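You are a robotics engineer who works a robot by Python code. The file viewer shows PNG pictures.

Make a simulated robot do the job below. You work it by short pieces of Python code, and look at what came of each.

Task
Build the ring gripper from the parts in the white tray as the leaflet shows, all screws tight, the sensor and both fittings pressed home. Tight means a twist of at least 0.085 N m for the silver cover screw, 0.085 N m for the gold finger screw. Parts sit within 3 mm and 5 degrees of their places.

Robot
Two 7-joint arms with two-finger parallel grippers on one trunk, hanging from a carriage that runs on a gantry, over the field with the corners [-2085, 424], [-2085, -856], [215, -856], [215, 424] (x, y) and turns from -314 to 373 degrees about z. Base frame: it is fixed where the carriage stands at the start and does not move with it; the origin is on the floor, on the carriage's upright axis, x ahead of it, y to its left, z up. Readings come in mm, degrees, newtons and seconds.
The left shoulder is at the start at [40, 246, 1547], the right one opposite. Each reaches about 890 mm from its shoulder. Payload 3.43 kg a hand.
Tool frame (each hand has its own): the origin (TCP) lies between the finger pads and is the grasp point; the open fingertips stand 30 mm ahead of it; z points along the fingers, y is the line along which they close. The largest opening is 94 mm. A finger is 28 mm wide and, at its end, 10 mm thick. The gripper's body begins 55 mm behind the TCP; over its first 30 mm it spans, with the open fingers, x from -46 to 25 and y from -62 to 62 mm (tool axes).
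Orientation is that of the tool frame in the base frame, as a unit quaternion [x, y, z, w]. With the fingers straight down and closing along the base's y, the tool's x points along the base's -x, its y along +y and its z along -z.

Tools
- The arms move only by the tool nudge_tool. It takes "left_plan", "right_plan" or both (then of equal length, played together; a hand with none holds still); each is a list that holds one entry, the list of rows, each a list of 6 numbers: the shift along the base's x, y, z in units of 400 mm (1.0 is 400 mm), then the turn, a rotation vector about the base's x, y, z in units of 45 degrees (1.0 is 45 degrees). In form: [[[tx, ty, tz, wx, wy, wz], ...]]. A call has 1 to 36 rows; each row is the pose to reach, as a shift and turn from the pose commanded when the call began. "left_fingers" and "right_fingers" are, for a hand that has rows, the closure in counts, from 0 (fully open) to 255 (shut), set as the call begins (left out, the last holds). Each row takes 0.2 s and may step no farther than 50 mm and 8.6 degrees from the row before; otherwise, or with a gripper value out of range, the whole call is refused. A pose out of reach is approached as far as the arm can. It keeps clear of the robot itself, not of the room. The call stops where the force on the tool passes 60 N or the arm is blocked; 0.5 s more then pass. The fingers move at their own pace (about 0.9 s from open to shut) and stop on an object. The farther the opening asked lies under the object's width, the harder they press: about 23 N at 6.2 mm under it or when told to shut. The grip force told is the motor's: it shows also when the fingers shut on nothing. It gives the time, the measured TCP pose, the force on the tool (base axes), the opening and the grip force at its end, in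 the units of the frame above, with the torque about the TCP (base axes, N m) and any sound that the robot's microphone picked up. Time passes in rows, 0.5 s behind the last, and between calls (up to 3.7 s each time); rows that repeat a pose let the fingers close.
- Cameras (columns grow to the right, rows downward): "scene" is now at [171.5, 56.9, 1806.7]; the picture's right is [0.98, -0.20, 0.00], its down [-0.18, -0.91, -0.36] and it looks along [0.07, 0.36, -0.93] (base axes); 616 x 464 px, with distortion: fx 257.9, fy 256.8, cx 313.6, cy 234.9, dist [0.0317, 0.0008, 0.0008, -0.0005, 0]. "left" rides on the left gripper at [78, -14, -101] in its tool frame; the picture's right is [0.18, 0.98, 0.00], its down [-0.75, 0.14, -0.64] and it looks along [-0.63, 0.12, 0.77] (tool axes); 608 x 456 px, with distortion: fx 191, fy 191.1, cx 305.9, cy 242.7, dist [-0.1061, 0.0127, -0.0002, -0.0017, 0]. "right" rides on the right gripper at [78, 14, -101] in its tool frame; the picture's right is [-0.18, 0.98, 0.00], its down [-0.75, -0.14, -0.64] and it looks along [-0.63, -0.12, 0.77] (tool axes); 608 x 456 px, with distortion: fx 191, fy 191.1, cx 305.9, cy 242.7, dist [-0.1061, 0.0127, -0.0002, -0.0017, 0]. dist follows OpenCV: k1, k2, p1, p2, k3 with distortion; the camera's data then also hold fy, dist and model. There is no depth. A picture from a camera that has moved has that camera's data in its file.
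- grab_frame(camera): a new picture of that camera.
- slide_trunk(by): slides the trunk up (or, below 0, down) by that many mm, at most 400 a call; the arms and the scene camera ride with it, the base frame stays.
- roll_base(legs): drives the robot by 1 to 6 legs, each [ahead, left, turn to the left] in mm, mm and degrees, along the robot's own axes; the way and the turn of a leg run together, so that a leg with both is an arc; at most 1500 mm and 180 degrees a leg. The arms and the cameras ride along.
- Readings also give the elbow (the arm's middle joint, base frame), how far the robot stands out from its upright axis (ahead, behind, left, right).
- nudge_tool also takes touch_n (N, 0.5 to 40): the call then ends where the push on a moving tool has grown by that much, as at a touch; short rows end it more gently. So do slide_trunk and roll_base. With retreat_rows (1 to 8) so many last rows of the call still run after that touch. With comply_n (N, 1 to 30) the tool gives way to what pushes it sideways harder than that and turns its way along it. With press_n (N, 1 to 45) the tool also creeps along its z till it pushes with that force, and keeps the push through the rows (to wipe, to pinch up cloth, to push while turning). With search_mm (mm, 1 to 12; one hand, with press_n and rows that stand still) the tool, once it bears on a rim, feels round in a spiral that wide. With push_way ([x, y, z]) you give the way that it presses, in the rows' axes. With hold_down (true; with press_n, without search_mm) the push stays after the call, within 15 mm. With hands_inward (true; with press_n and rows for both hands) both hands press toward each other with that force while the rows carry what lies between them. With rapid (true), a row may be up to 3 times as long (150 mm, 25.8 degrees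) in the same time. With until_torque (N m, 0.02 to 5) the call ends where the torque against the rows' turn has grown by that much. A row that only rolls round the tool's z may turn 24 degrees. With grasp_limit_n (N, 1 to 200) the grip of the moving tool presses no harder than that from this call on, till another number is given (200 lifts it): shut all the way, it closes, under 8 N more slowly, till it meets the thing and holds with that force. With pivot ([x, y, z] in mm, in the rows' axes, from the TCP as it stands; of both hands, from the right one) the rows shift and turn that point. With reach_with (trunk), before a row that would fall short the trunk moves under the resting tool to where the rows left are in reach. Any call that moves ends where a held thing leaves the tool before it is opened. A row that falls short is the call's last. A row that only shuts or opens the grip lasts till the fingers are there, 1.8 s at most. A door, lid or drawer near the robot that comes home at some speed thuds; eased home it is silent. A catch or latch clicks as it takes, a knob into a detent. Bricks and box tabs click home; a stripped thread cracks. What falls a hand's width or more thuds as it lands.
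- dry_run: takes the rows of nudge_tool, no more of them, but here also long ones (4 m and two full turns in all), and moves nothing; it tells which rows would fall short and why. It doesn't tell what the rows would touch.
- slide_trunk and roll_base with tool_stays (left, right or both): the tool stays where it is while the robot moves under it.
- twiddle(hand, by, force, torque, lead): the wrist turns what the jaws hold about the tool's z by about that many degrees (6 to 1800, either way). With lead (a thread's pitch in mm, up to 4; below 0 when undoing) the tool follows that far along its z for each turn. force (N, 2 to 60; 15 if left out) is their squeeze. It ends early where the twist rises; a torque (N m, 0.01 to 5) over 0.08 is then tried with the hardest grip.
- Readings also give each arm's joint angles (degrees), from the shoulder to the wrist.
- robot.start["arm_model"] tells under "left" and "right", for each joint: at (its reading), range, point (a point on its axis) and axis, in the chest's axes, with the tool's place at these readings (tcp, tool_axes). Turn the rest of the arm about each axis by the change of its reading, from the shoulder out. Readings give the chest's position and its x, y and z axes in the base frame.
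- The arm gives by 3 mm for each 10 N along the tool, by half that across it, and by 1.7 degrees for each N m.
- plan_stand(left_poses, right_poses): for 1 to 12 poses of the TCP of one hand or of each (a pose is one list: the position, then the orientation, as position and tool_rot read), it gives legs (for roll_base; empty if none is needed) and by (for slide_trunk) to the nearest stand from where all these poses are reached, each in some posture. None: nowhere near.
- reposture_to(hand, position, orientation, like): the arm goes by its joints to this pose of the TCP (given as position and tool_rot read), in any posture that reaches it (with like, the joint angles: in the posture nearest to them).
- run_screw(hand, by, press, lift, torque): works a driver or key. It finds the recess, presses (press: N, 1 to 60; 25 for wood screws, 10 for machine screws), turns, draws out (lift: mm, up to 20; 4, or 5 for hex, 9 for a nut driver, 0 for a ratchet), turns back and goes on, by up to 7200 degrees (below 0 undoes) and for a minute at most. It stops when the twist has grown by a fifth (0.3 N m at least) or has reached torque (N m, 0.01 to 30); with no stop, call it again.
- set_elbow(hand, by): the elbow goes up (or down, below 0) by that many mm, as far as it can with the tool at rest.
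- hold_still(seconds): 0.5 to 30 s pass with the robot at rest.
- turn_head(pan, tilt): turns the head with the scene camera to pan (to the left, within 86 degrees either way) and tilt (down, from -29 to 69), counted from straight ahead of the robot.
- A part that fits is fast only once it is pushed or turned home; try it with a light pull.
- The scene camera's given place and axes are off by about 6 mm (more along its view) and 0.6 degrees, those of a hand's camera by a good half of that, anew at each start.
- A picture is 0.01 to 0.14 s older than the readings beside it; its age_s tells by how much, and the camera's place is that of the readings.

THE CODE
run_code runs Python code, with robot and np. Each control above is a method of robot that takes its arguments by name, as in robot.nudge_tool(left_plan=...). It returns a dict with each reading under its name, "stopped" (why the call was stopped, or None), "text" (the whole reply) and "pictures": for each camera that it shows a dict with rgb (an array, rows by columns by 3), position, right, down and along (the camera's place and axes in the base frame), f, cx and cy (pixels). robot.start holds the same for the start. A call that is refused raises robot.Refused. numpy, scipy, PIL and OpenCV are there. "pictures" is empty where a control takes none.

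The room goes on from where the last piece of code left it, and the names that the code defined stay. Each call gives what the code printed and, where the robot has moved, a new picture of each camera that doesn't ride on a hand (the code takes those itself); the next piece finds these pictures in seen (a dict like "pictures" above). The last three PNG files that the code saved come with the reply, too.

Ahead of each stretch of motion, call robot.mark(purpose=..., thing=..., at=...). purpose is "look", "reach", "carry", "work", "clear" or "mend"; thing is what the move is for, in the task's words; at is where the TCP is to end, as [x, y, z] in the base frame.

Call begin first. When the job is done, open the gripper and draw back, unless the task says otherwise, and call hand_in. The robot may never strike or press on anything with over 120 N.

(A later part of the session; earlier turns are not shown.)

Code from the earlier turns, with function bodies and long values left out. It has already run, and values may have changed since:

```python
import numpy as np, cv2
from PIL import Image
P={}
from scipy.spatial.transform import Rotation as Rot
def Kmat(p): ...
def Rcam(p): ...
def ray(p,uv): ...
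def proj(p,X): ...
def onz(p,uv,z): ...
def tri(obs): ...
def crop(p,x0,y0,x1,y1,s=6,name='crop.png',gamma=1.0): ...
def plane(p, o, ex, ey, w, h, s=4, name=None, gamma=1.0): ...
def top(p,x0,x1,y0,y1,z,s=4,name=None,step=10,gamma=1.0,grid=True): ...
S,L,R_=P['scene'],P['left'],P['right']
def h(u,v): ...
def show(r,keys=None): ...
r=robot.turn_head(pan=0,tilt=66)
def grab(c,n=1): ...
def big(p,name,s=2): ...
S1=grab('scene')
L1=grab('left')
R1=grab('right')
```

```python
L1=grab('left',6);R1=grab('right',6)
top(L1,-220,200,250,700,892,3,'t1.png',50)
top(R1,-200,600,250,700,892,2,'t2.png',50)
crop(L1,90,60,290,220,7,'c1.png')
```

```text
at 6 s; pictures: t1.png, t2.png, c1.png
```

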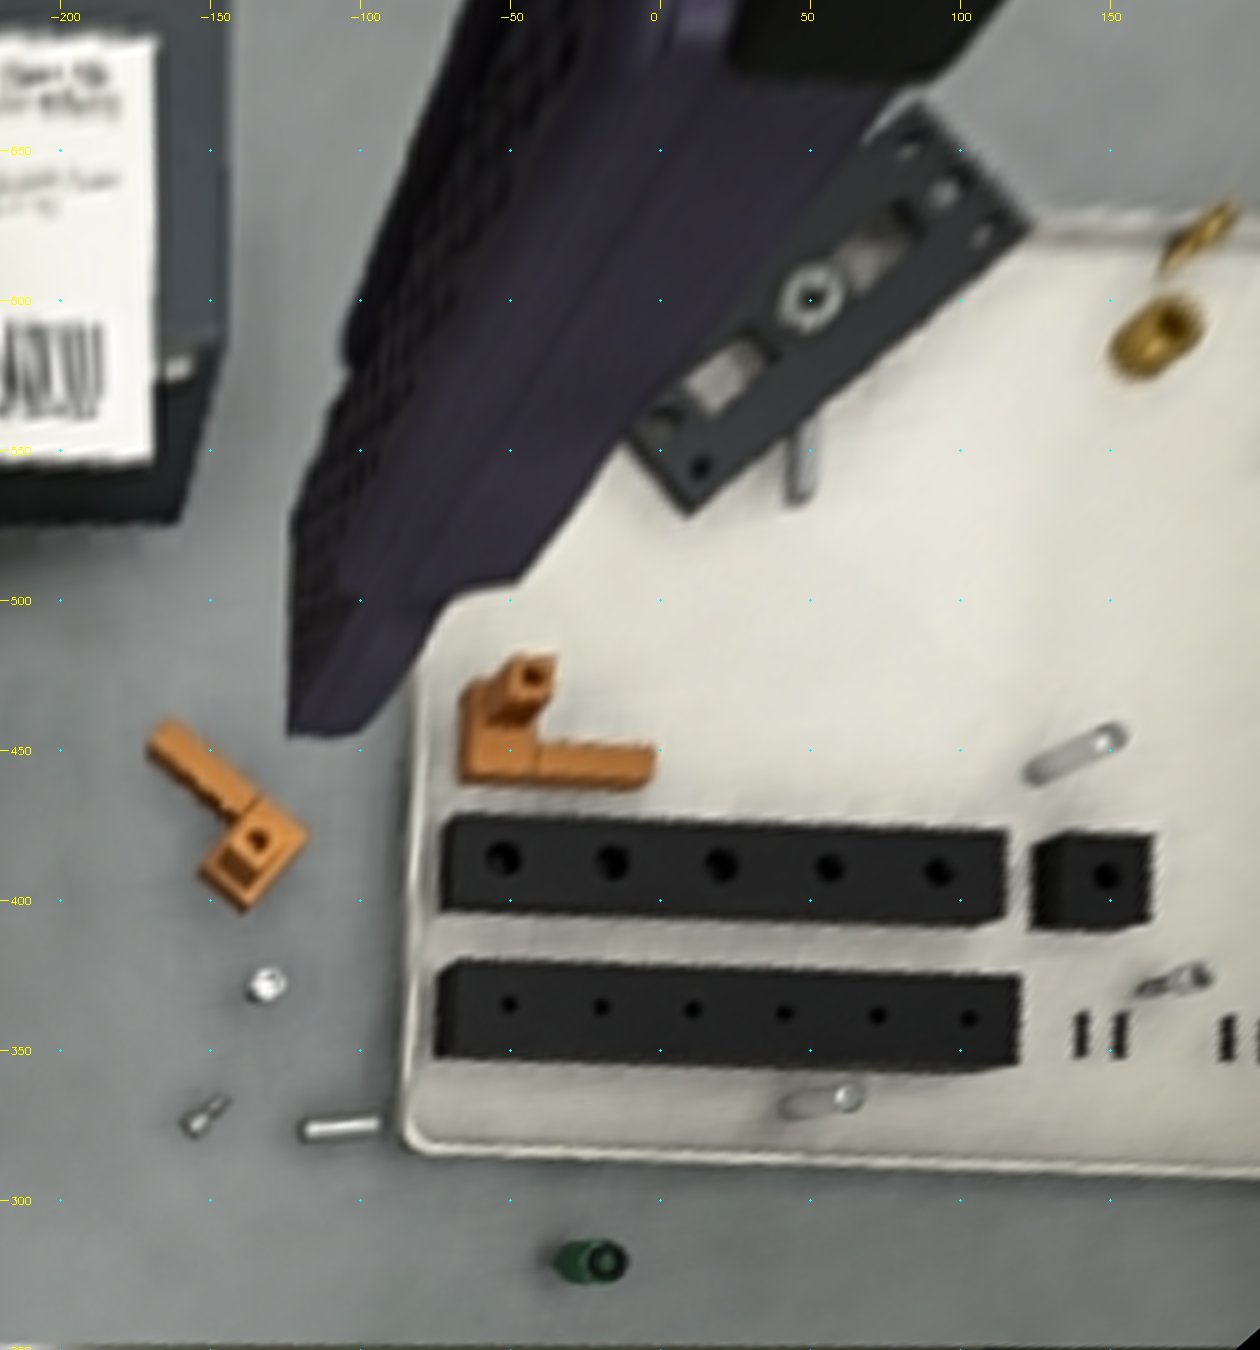

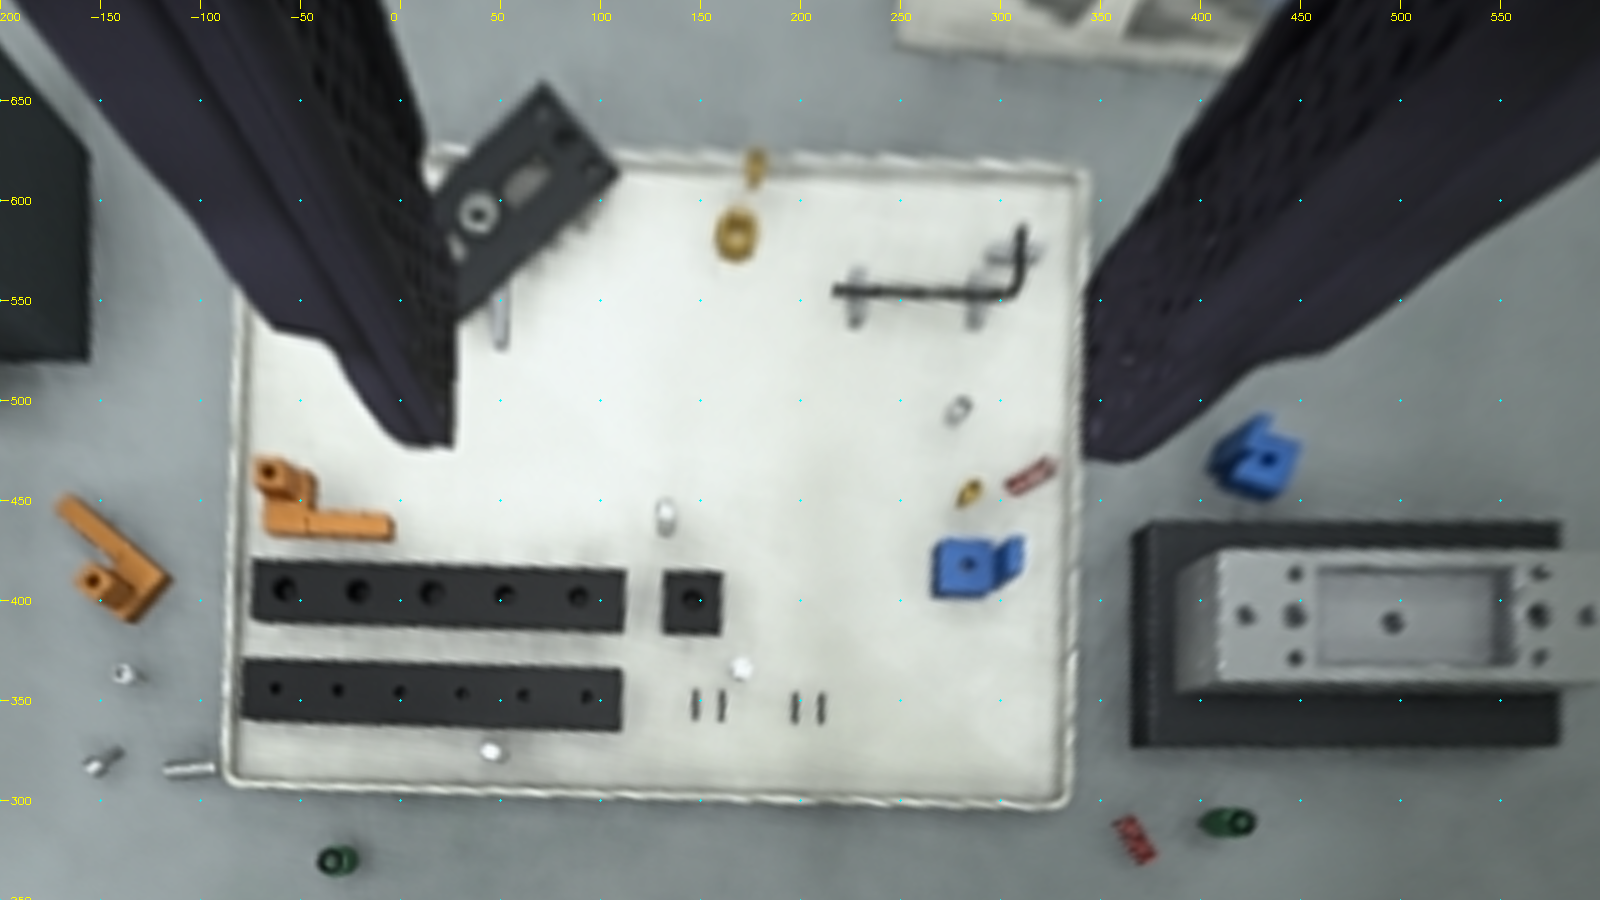

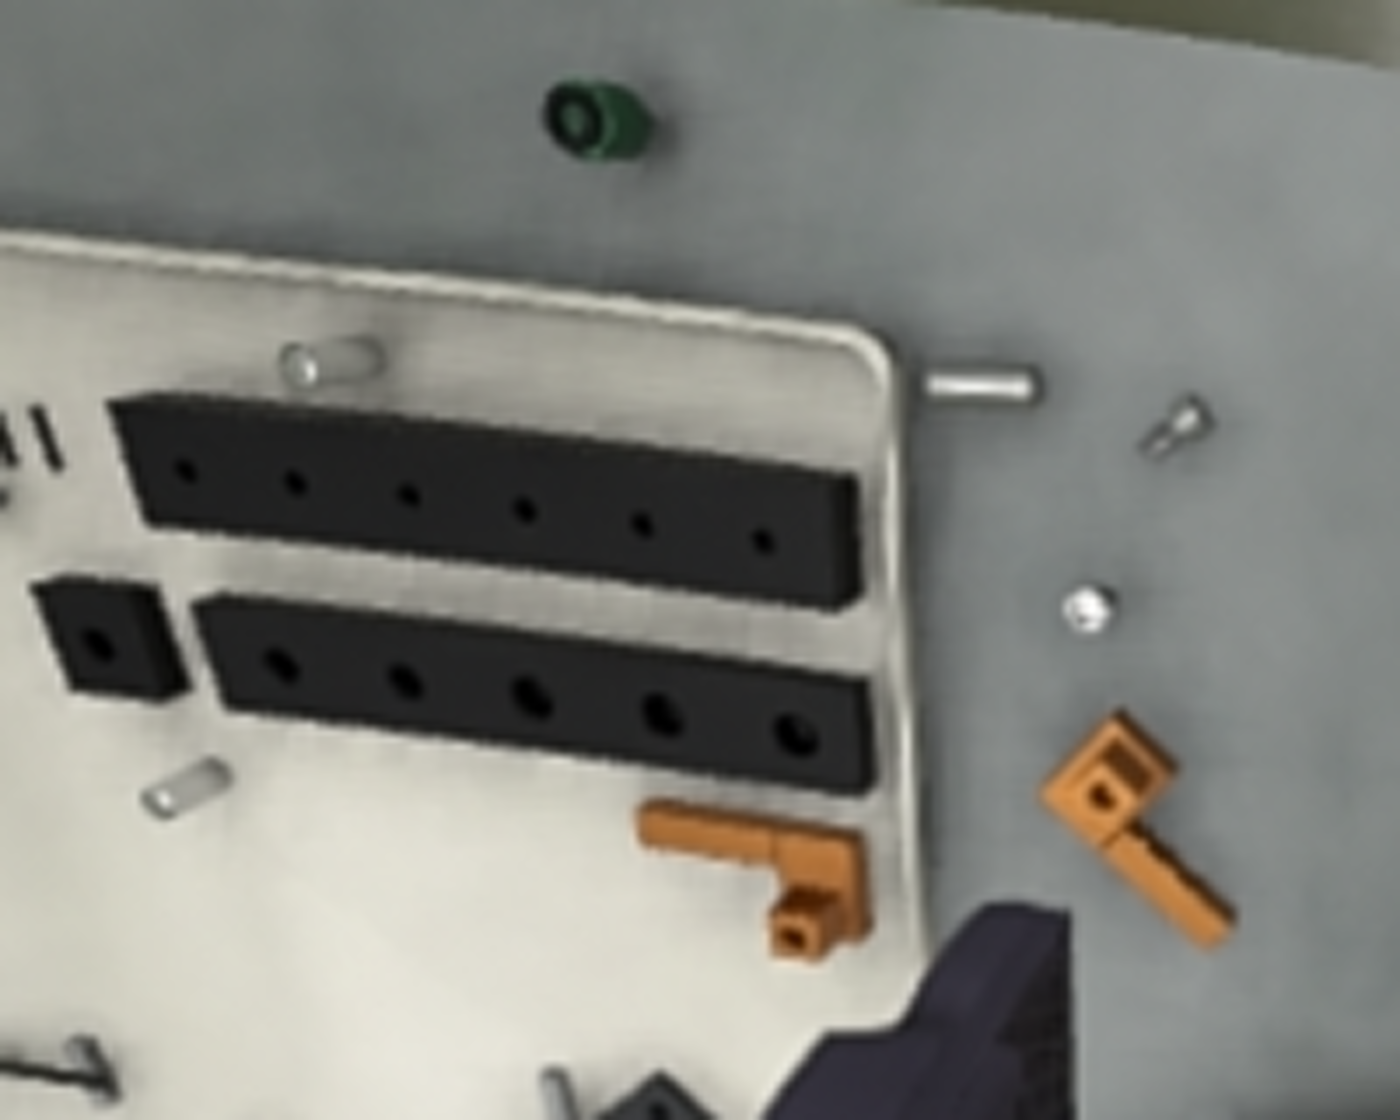

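```python
TL,e=tri([(S1,h(653,314)),(L1,h(152,727))]);print(TL,e)
BL,e=tri([(L,h(882,305)),(L1,h(238,498)),(R1,h(590,518))]);print(BL,e)
BR,e=tri([(S,h(799,323)),(R_,h(1028,467))]);print(BR,e)
ex=(BR-BL);ex[2]=0;ex/=np.linalg.norm(ex); up=TL-BL; up-=ex*(up@ex); H=np.linalg.norm(up); up/=H; nl=np.cross(ex,up)
print(ex,up,nl,H,np.linalg.norm(BR-BL))
ST={'r':r}
def upd(r):
    if 'left_position' in r: ST['r']=r
    return r
def pose(hand):
    r=ST['r']; return np.array(r[hand+'_position'],float),Rot.from_quat(r[hand+'_tool_rot'])
def Rdown(yaw):
    # tool z down; tool x (camera side) points to azimuth yaw (deg)
    a=np.radians(yaw); x=np.array([np.cos(a),np.sin(a),0]); z=np.array([0,0,-1.]); return Rot.from_matrix(np.stack([x,np.cross(z,x),z],1))
def Rzx(z,x):
    z=np.array(z,float);z/=np.linalg.norm(z);x=np.array(x,float);x=x-z*(x@z);x/=np.linalg.norm(x); return Rot.from_matrix(np.stack([x,np.cross(z,x),z],1))
def yaw_of(R):
    x=R.as_matrix()[:,0]; return np.degrees(np.arctan2(x[1],x[0]))
def path(p0,R0,wps,v=40,w=8.0,blend=25,ease=True,n=None):
    # dense poly-line through way points, corners rounded, eased in and out
    Ps=[p0]+[np.array(q[0],float) for q in wps]; Rs=[R0]
    for q in wps: Rs.append(q[1] if len(q)>1 and q[1] is not None else Rs[-1])
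    segs=[]
    for i in range(len(wps)):
        rv=(Rs[i+1]*Rs[i].inv()).as_rotvec()
        segs.append((max(np.linalg.norm(Ps[i+1]-Ps[i])/v,np.degrees(np.linalg.norm(rv))/w,1e-3),rv))
    T=np.r_[0,np.cumsum([s[0] for s in segs])]
    def at(t):
        t=min(max(t,0),T[-1]); i=min(np.searchsorted(T,t,side='right')-1,len(segs)-1); f=(t-T[i])/segs[i][0]
        return Ps[i]+f*(Ps[i+1]-Ps[i]),Rot.from_rotvec(segs[i][1]*f)*Rs[i]
    def sm(t):
        p,R=at(t)
        for k in range(1,len(T)-1):
            b=min(blend/v,segs[k-1][0]/2,segs[k][0]/2)
            if b>1e-3 and abs(t-T[k])<b:
                f=(t-T[k]+b)/(2*b); a=at(T[k]-b)[0]; c=at(T[k]+b)[0]
                p=(1-f)**2*a+2*f*(1-f)*Ps[k]+f*f*c
        return p,R
    if n is None: n=int(np.ceil(T[-1]+(1.6 if ease else 0)-1e-6))
    n=max(n,1)
    wt=np.ones(n)
    if ease and n>=3:
        wt[0]=0.55; wt[-1]=0.3; wt[-2]=min(wt[-2],0.7)
    ts=np.cumsum(wt)/wt.sum()*T[-1]
    return [sm(t) for t in ts]
def torows(p0,R0,pts):
    return [[float(x) for x in np.r_[(p-p0)/400,(R*R0.inv()).as_rotvec()/(np.pi/4)]] for p,R in pts]
def brief(r,hand):
    p=r[hand+'_position'];R=Rot.from_quat(r[hand+'_tool_rot'])
    print(hand,'t',r['t'],'p',p,'yaw %.1f'%yaw_of(R),'z',np.round(R.as_matrix()[:,2],3).tolist(),'F',r[hand+'_wrist_force'],'T',r[hand+'_torque'],'w',r[hand+'_grip_width'],'f',r[hand+'_finger_force'],'q',r[hand+'_joint angles'])
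    ex=[l for l in r['text'].split('\n') if not l.startswith(('left_','right_','t:','trunk travel','robot x','stands out','chest ','head pan'))]
    if ex or r['stopped']: print('   >>',r['stopped'],ex)
def dry(hand,wps,**kw):
    p0,R0=pose(hand); rows=torows(p0,R0,path(p0,R0,wps,**kw))
    r=robot.dry_run(**{hand+'_plan':[rows[:36]]}); print(len(rows),'rows:',r['text'])
CAM={'left':np.array([78,-14,-101.]),'right':np.array([78,14,-101.])}
Rv=Rzx(-nl,-up)
foot=BL+ex*205+up*90
pv=foot+nl*230-Rv.apply(CAM['right'])
print(pv,foot+nl*230)
dry('right',[(pv,Rv)])
```

```text
[ 261.02  843.8  1144.76] [array([0.6, 0.7]), array([0.7, 1. ])]
[251.12 692.36 881.01] [array([-1.8, -0.9]), array([0.4, 1. ]), array([-0.4,  0.4])]
[667.17 670.5  885.3 ] [array([-0.7, -0.2]), array([-0.7,  0.8])]
[ 1.   -0.05  0.  ] [0.03 0.5  0.87] [-0.05 -0.87  0.5 ] 304.2887256322297 416.64502895994684
[ 468.35  652.88 1090.96] [ 447.74  527.34 1073.72]
13 rows: right hand would fall short: row 8, 9, 10, 11, 12, 13 (row 8: joint 3, 7 at its end (1 is at the shoulder); short by 29.0 mm and 4.0 degrees; another posture of the arm reaches the last pose; with reach_with the robot looks for a place from which the rows are in reach)
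at 6 s; pictures: scene
```

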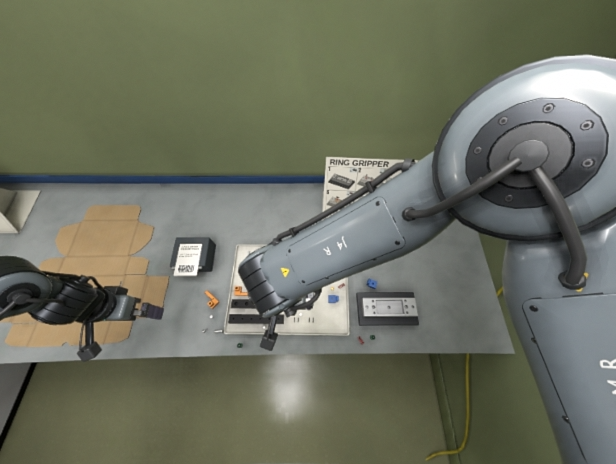

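```python
from scipy.optimize import least_squares
AM=robot.start['arm_model']
def chest(dz=0,dxy=(0,0)):
    r=ST['r']; A=np.array(r['chest axes'],float).T; u,s,vt=np.linalg.svd(A); return np.array(r['chest position'],float)+[dxy[0],dxy[1],dz],u@vt
def rodr(a,t):
    K=np.array([[0,-a[2],a[1]],[a[2],0,-a[0]],[-a[1],a[0],0]]); return np.eye(3)+np.sin(t)*K+(1-np.cos(t))*K@K
def fk(hand,q,ch=None,full=False):
    m=AM[hand]; c,A=ch if ch is not None else chest()
    R=np.eye(3);t=np.zeros(3);pts=[];axs=[]
    for i in range(7):
        a=np.array(m['axis'][i]);a=a/np.linalg.norm(a);p=np.array(m['point'][i])
        pts.append(c+A@(R@p+t));axs.append(A@R@a)
        Ri=rodr(a,np.radians(q[i]-m['at'][i])); t=R@(p-Ri@p)+t; R=R@Ri
    p=c+A@(R@np.array(m['tcp'])+t); Rt=A@R@np.array(m['tool_axes']).T
    return (p,Rt,np.array(pts),np.array(axs)) if full else (p,Rt)
def ik(hand,p,R,q0,ch=None,it=120,center=0.0):
    lim=np.array(AM[hand]['range'],float); q=np.array(q0,float); Rm=R.as_matrix(); ch=ch if ch is not None else chest()
    mid=lim.mean(1);hw=(lim[:,1]-lim[:,0])/2
    for k in range(it):
        pp,RR,pts,axs=fk(hand,q,ch,True)
        e=np.r_[(p-pp)/300,Rot.from_matrix(Rm@RR.T).as_rotvec()]
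        J=np.r_[np.cross(axs,pp-pts).T/300,axs.T]
        Jp=J.T@np.linalg.inv(J@J.T+1e-4*np.eye(6)); dq=Jp@e
        if center and k<it-10:
            u=(q-mid)/hw; dq+=(np.eye(7)-Jp@J)@(-center*u**5)
        elif np.linalg.norm(e)<1e-5: break
        m=np.abs(dq).max()
        if m>0.25: dq*=0.25/m
        q=np.clip(q+np.degrees(dq),lim[:,0],lim[:,1])
    return q,np.linalg.norm(e[:3])*300+np.degrees(np.linalg.norm(e[3:])),np.min(np.minimum(q-lim[:,0],lim[:,1]-q))
for hd in('left','right'): print(fk(hd,ST['r'][hd+'_joint angles'])[0],pose(hd)[0])
rng=np.random.default_rng(0)
def sols(hand,p,R,ch=None,n=14):
    lim=np.array(AM[hand]['range'],float);out=[]
    for i in range(n):
        q,e,m=ik(hand,np.array(p,float),R,rng.uniform(lim[:,0],lim[:,1]),ch,center=0.5)
        if e<0.5 and not any(np.abs(q-o[0]).max()<15 for o in out): out.append((q,m))
    out.sort(key=lambda o:-o[1]); return out
for dz in(0,-100,-200):
    print('dz',dz)
    for nm,p,R in[('view',pv,Rv),('hous -90',[461,391,960],Rdown(-90)),('hous 0',[461,391,960],Rdown(0)),('hous 180',[461,391,960],Rdown(180)),('gear',[167,585,925],Rdown(-90)),('rack',[-135,415,925],Rdown(-90))]:
        for q,m in sols('right',p,R,chest(dz))[:2]: print('  ',nm,np.round(q),round(m),np.round(fk('right',q,chest(dz),True)[2][3]))
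```

```text
[-234.94  356.47 1142.46] [-235.6  354.4 1141.5]
[ 146.76  365.58 1202.73] [ 146.2  365.4 1202.8]
dz 0
   view [ 11.  29. -35.  89.  14. -35.  36.] 52 [ 601.  163. 1251.]
   hous -90 [-11.   3.   7.  96. -44. -84.  37.] 26 [ 470.   51. 1209.]
   hous -90 [-14.  -0.   1.  99.  -2. -85.  -1.] 23 [ 449.   34. 1210.]
   hous 0 [ 40.  47. -82.  94. -59. -34.  34.] 25 [ 679.  247. 1354.]
   hous 180 [  54.   46. -102.   95.  -52.  -28. -138.] 32 [ 676.  284. 1388.]
   hous 180 [-14.  -1.  -1.  99.   8. -85.  81.] 22 [ 446.   34. 1210.]
dz -100
   view [ 26.  47. -52. 104.   7. -50.  61.] 40 [ 683.  207. 1230.]
   view [ 12.  33. -30. 104.   6. -49.  40.] 40 [ 626.  167. 1167.]
   hous -90 [ 57.  53. -92. 111. -70. -28. 142.] 14 [ 705.  273. 1321.]
   hous -90 [ -13.    8.   -9.  115.   27. -102.  -16.] 13 [ 490.   38. 1112.]
   hous 0 [ 63.  52. -99. 111. -66. -26.  54.] 18 [ 704.  283. 1335.]
   hous 0 [ -14.    4.   -4.  115.   13. -101.  -99.] 14 [ 469.   32. 1111.]
   hous 180 [  65.   52. -103.  112.  -65.  -25. -126.] 19 [ 702.  289. 1344.]
   hous 180 [ -13.    9.  -11.  115.   30. -102.   72.] 13 [ 496.   40. 1112.]
   gear [ 42. -13. -32.  36. -47. -73.  77.] 10 [ 363.  325. 1223.]
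   gear [ 36. -14. -27.  44. -32. -80.  60.] 9 [ 359.  301. 1200.]
dz -200
   view [ 31.  50. -42. 114. -19. -59.  78.] 30 [ 699.  222. 1159.]
   view [ 13.  28. -16. 114. -10. -62.  41.] 30 [ 602.  182. 1058.]
   hous -90 [  83.   55. -106.  125.  -74.  -16.  157.] 10 [ 716.  295. 1310.]
   hous 0 [  86.   55. -110.  125.  -72.  -15.   67.] 12 [ 714.  299. 1319.]
   hous 0 [-66. 143.  31. 127. -43.  -8.  74.] 0 [ 650.  346. 1436.]
   hous 180 [ -66.  143.   30.  127.  -43.   -8. -105.] 0 [ 648.  346. 1437.]
   gear [  30.  -16.  -28.   66.    7. -100.   24.] 7 [ 345.  271. 1082.]
   gear [ 73.  -8. -91.  43. -79. -12. 139.] 5 [ 377.  403. 1251.]
at 6 s; pictures: none, as the robot has not moved
```

```python
pv0=pv+nl*45
q1,e,m=ik('right',pv0,Rv,[11,29,-35,89,14,-35,36],center=0.3);print(pv0,q1,e,m)
q0=np.array(ST['r']['right_joint angles'])
for f in np.linspace(0,1,11):
    p,Rm,pts,_=fk('right',q0+f*(q1-q0),full=True)
    tip=p+Rm[:,2]*30
    print(round(f,1),np.round(p),np.round(Rm[:,2],2),'dist leaflet',round((tip-BL)@nl),'elbow',np.round(pts[3]),'cam',np.round(p+Rm@CAM['right']))
```

```text
[ 466.31  613.92 1113.4 ] [  7.11  35.61 -38.3   99.66  17.93 -39.61  38.69] 0.00015844515913269704 44.33986541150179
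0.0 [ 147.  366. 1203.] [ 0.  0. -1.] dist leaflet 433 elbow [ 348.  383. 1675.] cam [ 131.  288. 1304.]
0.1 [  57.  310. 1216.] [-0.31 -0.17 -0.93] dist leaflet 498 elbow [ 375.  408. 1623.] cam [  50.  262. 1335.]
0.2 [ -16.  286. 1261.] [-0.6  -0.26 -0.76] dist leaflet 550 elbow [ 402.  421. 1565.] cam [  -6.  278. 1389.]
0.3 [ -63.  302. 1318.] [-0.82 -0.23 -0.53] dist leaflet 569 elbow [ 430.  422. 1505.] cam [ -25.  334. 1436.]
0.4 [ -78.  356. 1366.] [-0.95 -0.09 -0.3 ] dist leaflet 547 elbow [ 459.  410. 1446.] cam [  -5.  415. 1453.]
0.5 [ -57.  435. 1388.] [-0.98  0.14 -0.14] dist leaflet 485 elbow [ 489.  385. 1391.] cam [  49.  494. 1429.]
0.6 [  -1.  521. 1376.] [-0.91  0.41 -0.08] dist leaflet 396 elbow [ 518.  349. 1343.] cam [ 124.  550. 1370.]
0.7 [  87.  594. 1330.] [-0.75  0.66 -0.11] dist leaflet 299 elbow [ 548.  303. 1305.] cam [ 208.  571. 1292.]
0.8 [ 200.  638. 1260.] [-0.51  0.83 -0.22] dist leaflet 214 elbow [ 577.  251. 1278.] cam [ 290.  560. 1213.]
0.9 [ 330.  645. 1182.] [-0.24  0.9  -0.37] dist leaflet 159 elbow [ 606.  196. 1265.] cam [ 369.  528. 1146.]
1.0 [ 466.  614. 1113.] [ 0.05  0.87 -0.5 ] dist leaflet 144 elbow [ 633.  141. 1265.] cam [ 446.  488. 1096.]
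at 6 s; pictures: none, as the robot has not moved
```

```python
def go(hand,wps,fingers=None,v=40,w=8.0,blend=25,ease=True,n=None,hold=0,pre=0,quiet=False,start=None,**kw):
    p0,R0=pose(hand) if start is None else start
    pts=path(p0,R0,wps,v=v,w=w,blend=blend,ease=ease,n=n)
    pts=[(p0,R0)]*pre+pts+[pts[-1]]*hold
    while pts:
        part,pts=pts[:36],pts[36:]
        a={hand+'_plan':[torows(p0,R0,part)]}
        if fingers is not None: a[hand+'_fingers']=int(fingers)
        r=upd(robot.nudge_tool(**a,**kw))
        if r['stopped']: break
        p0,R0=part[-1]
    if not quiet: brief(r,hand)
    return r
pv1=pv+nl*120
q1,e,m=ik('right',pv1,Rv,q1,center=0.3);print(pv1,q1,e,m)
robot.mark(purpose='look',thing='leaflet',at=pv.tolist())
r=upd(robot.reposture_to(hand='right',position=pv1.tolist(),orientation=Rv.as_quat().tolist(),like=q1.tolist()))
brief(r,'right')
r=go('right',[(pv,Rv)])
V1=grab('right',6);big(V1,'right.png')
TLf=BL+up*H
plane(V1,TLf-ex*5+up*5,ex,-up,430,320,3.5,'leaf.png',0.8);
```

```text
[ 462.9   549.01 1150.81] [  2.45  45.67 -44.03 115.15  28.05 -46.2   38.4 ] 0.0008629327978404171 28.84902882146993
right t 10.9 p [464.0, 548.5, 1150.9] yaw -93.2 z [0.042, 0.866, -0.499] F [0.0, -0.3, 0.3] T [-0.05, 0.0, 0.01] w 94.1 f 0.0 q [0.4, 44.2, -41.0, 115.2, 26.7, -45.5, 37.1]
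right t 12.3 p [468.3, 653.4, 1089.6] yaw -93.1 z [0.04, 0.867, -0.497] F [-0.3, -0.5, 0.2] T [0.0, 0.0, 0.0] w 94.1 f 0.0 q [13.8, 32.4, -40.7, 88.6, 14.7, -35.2, 41.8]
   >> None ["right joints allow a turn about the tool's z of: [150.0, -300.0]"]
at 12 s; pictures: scene, right.png, leaf.png
```

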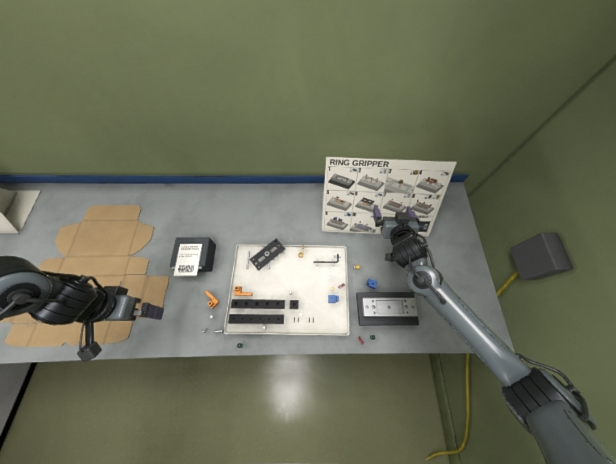

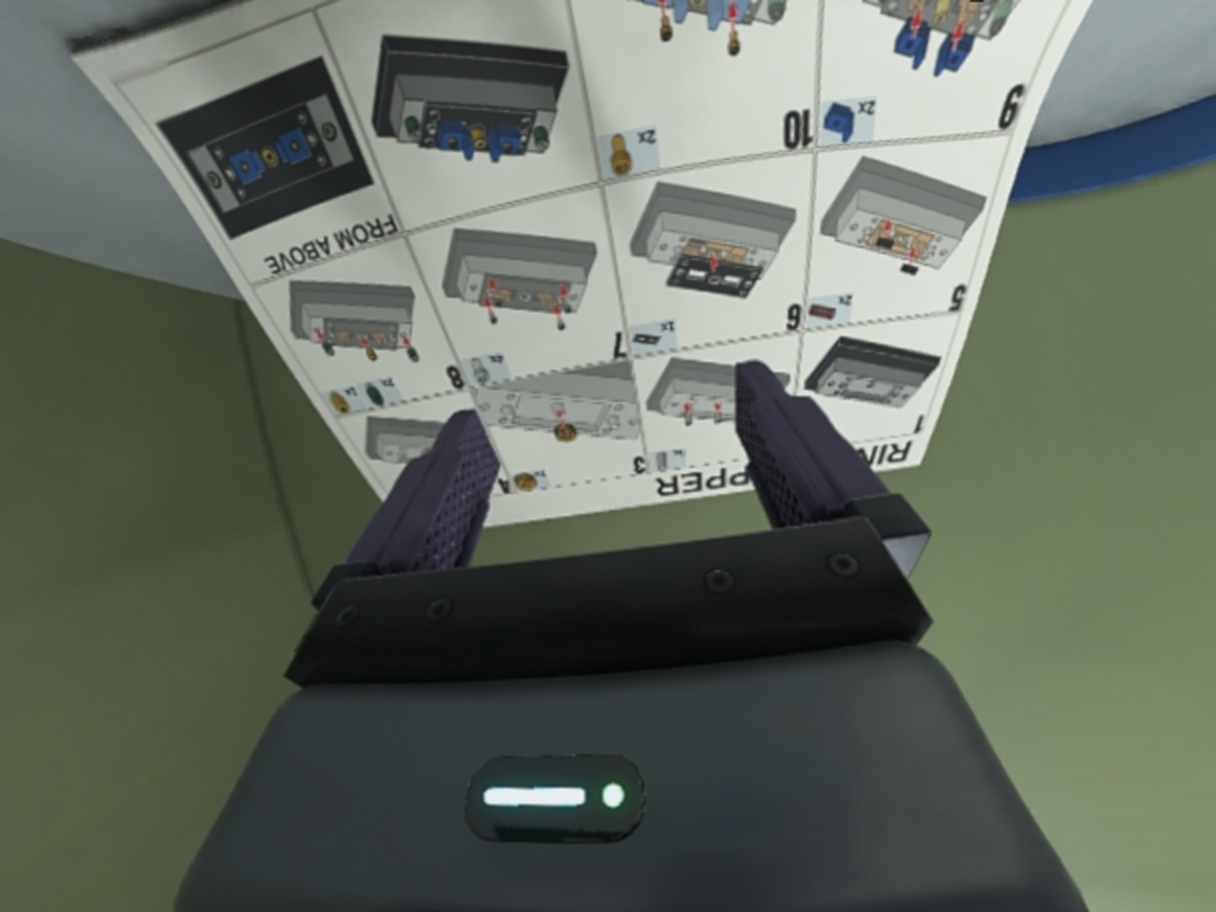

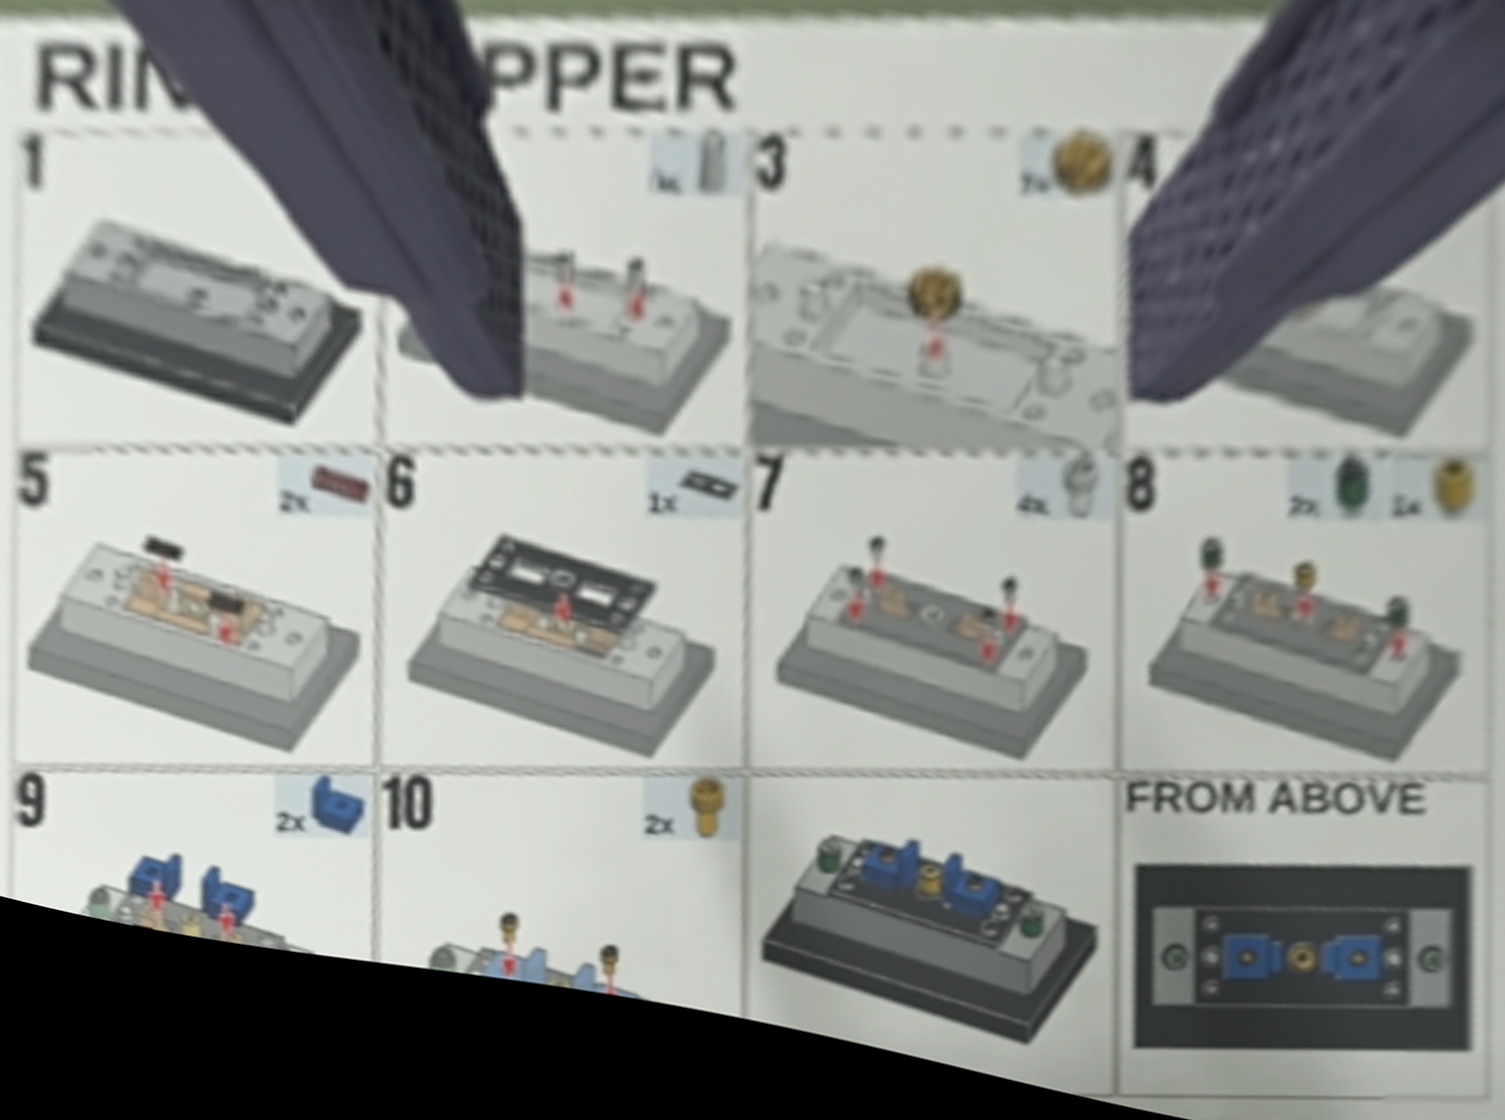

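```python
def leafpose(a,b,d): return BL+ex*a+up*b+nl*d-Rv.apply(CAM['right'])
pa=leafpose(350,205,165); pb=leafpose(75,115,165)
print(pa,pb)
dry('right',[(pa,Rv),(pb,Rv)])
robot.mark(purpose='look',thing='leaflet, steps 3 and 4',at=pa.tolist())
r=go('right',[(pa,Rv)])
V2=grab('right',8);big(V2,'right.png')
plane(V2,BL+ex*200+up*275,ex,-up,220,120,7,'leaf.png',0.9);
```

```text
[ 619.12  758.8  1158.22] [ 342.14  728.41 1080.21]
14 rows: every row is in reach
right t 14.0 p [618.1, 759.4, 1160.1] yaw -92.9 z [0.055, 0.866, -0.497] F [0.4, 0.0, -0.1] T [0.01, -0.01, 0.0] w 94.1 f 0.1 q [29.2, 37.0, -29.1, 69.6, -11.2, -25.0, 49.9]
   >> None ["right joints allow a turn about the tool's z of: [330.0, -300.0]"]
at 14 s; pictures: scene, right.png, leaf.png
```

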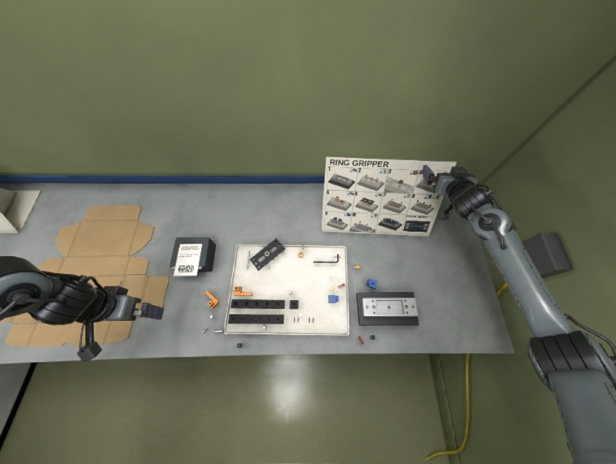

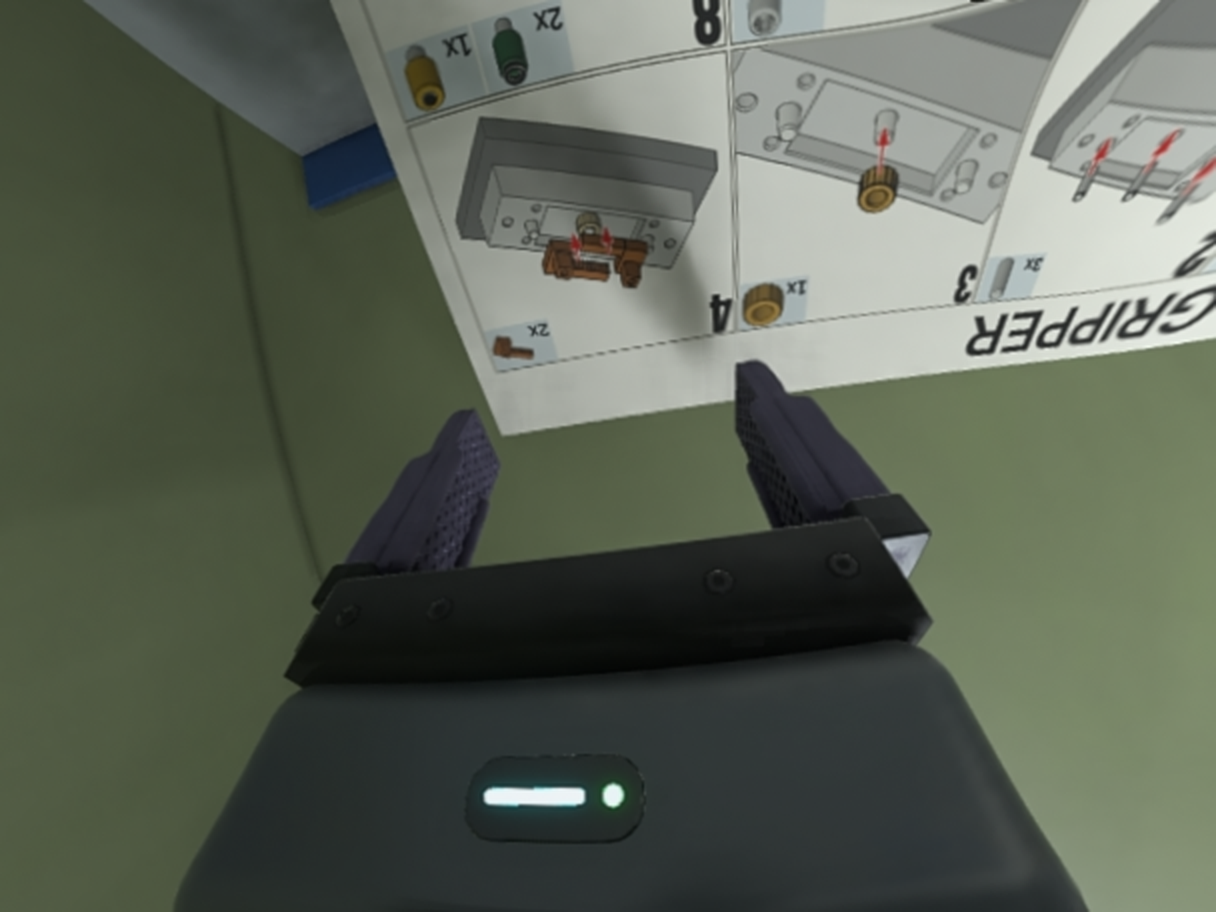

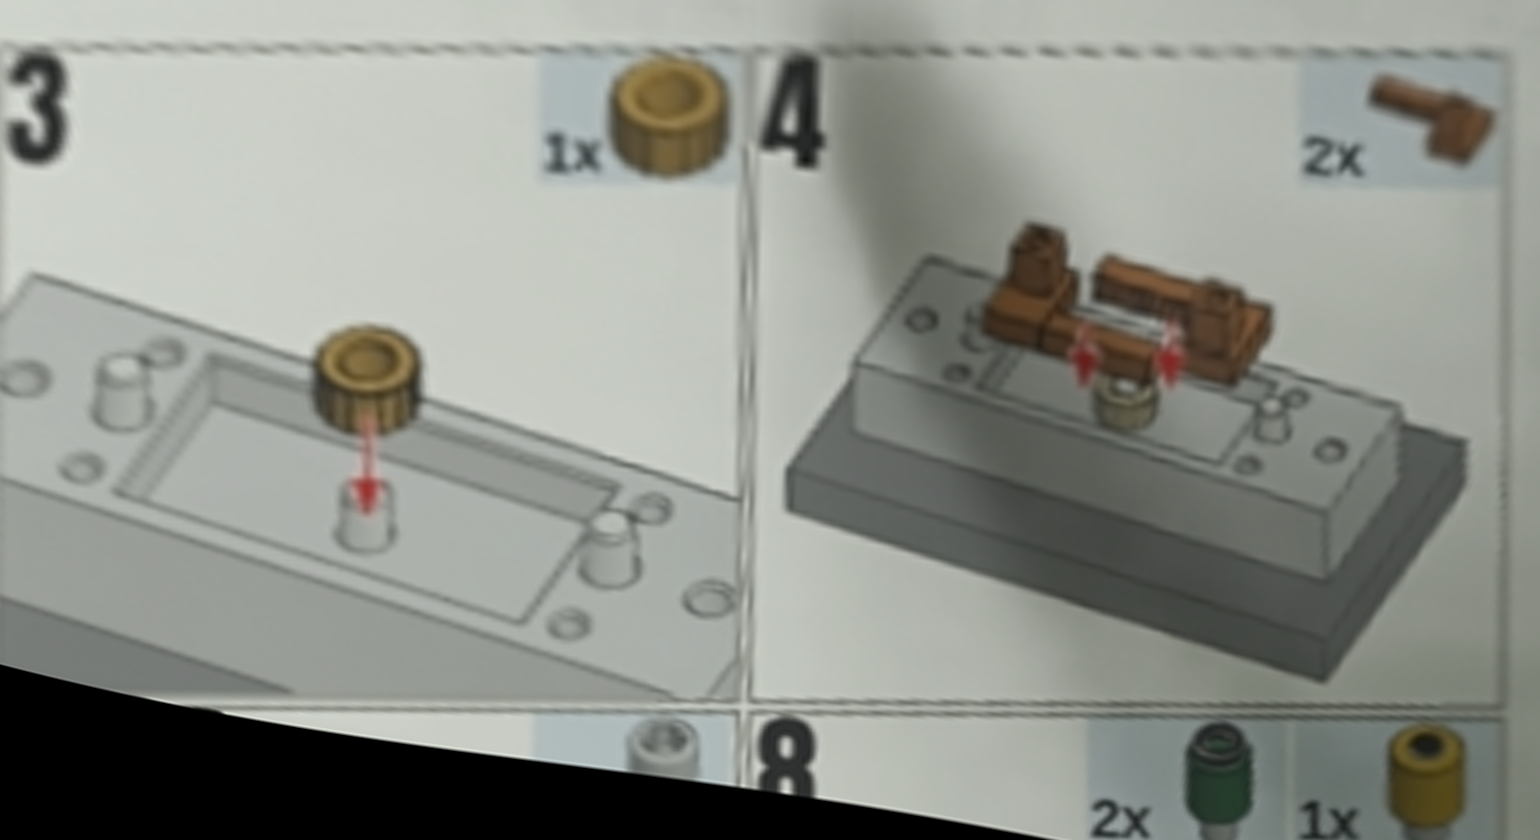

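```python
plane(V2,BL+ex*190+up*195,ex,-up,230,60,6,'leaf2.png',0.9)
pb=leafpose(75,100,158)
robot.mark(purpose='look',thing='leaflet, steps 5 and 6',at=pb.tolist())
r=go('right',[(pb,Rv)])
V3=grab('right',8);big(V3,'right.png')
plane(V3,BL+ex*0+up*275,ex,-up,215,200,7,'leaf.png',0.9);
```

```text
right t 16.3 p [341.3, 727.0, 1064.6] yaw -92.6 z [0.049, 0.864, -0.501] F [0.0, 0.8, -0.1] T [0.01, 0.01, 0.02] w 94.1 f 0.0 q [28.5, 11.6, -50.7, 62.5, 21.9, -33.0, 38.4]
   >> None ["right joints allow a turn about the tool's z of: [100.0, -320.0]"]
at 16 s; pictures: scene, leaf2.png, right.png, leaf.png
```

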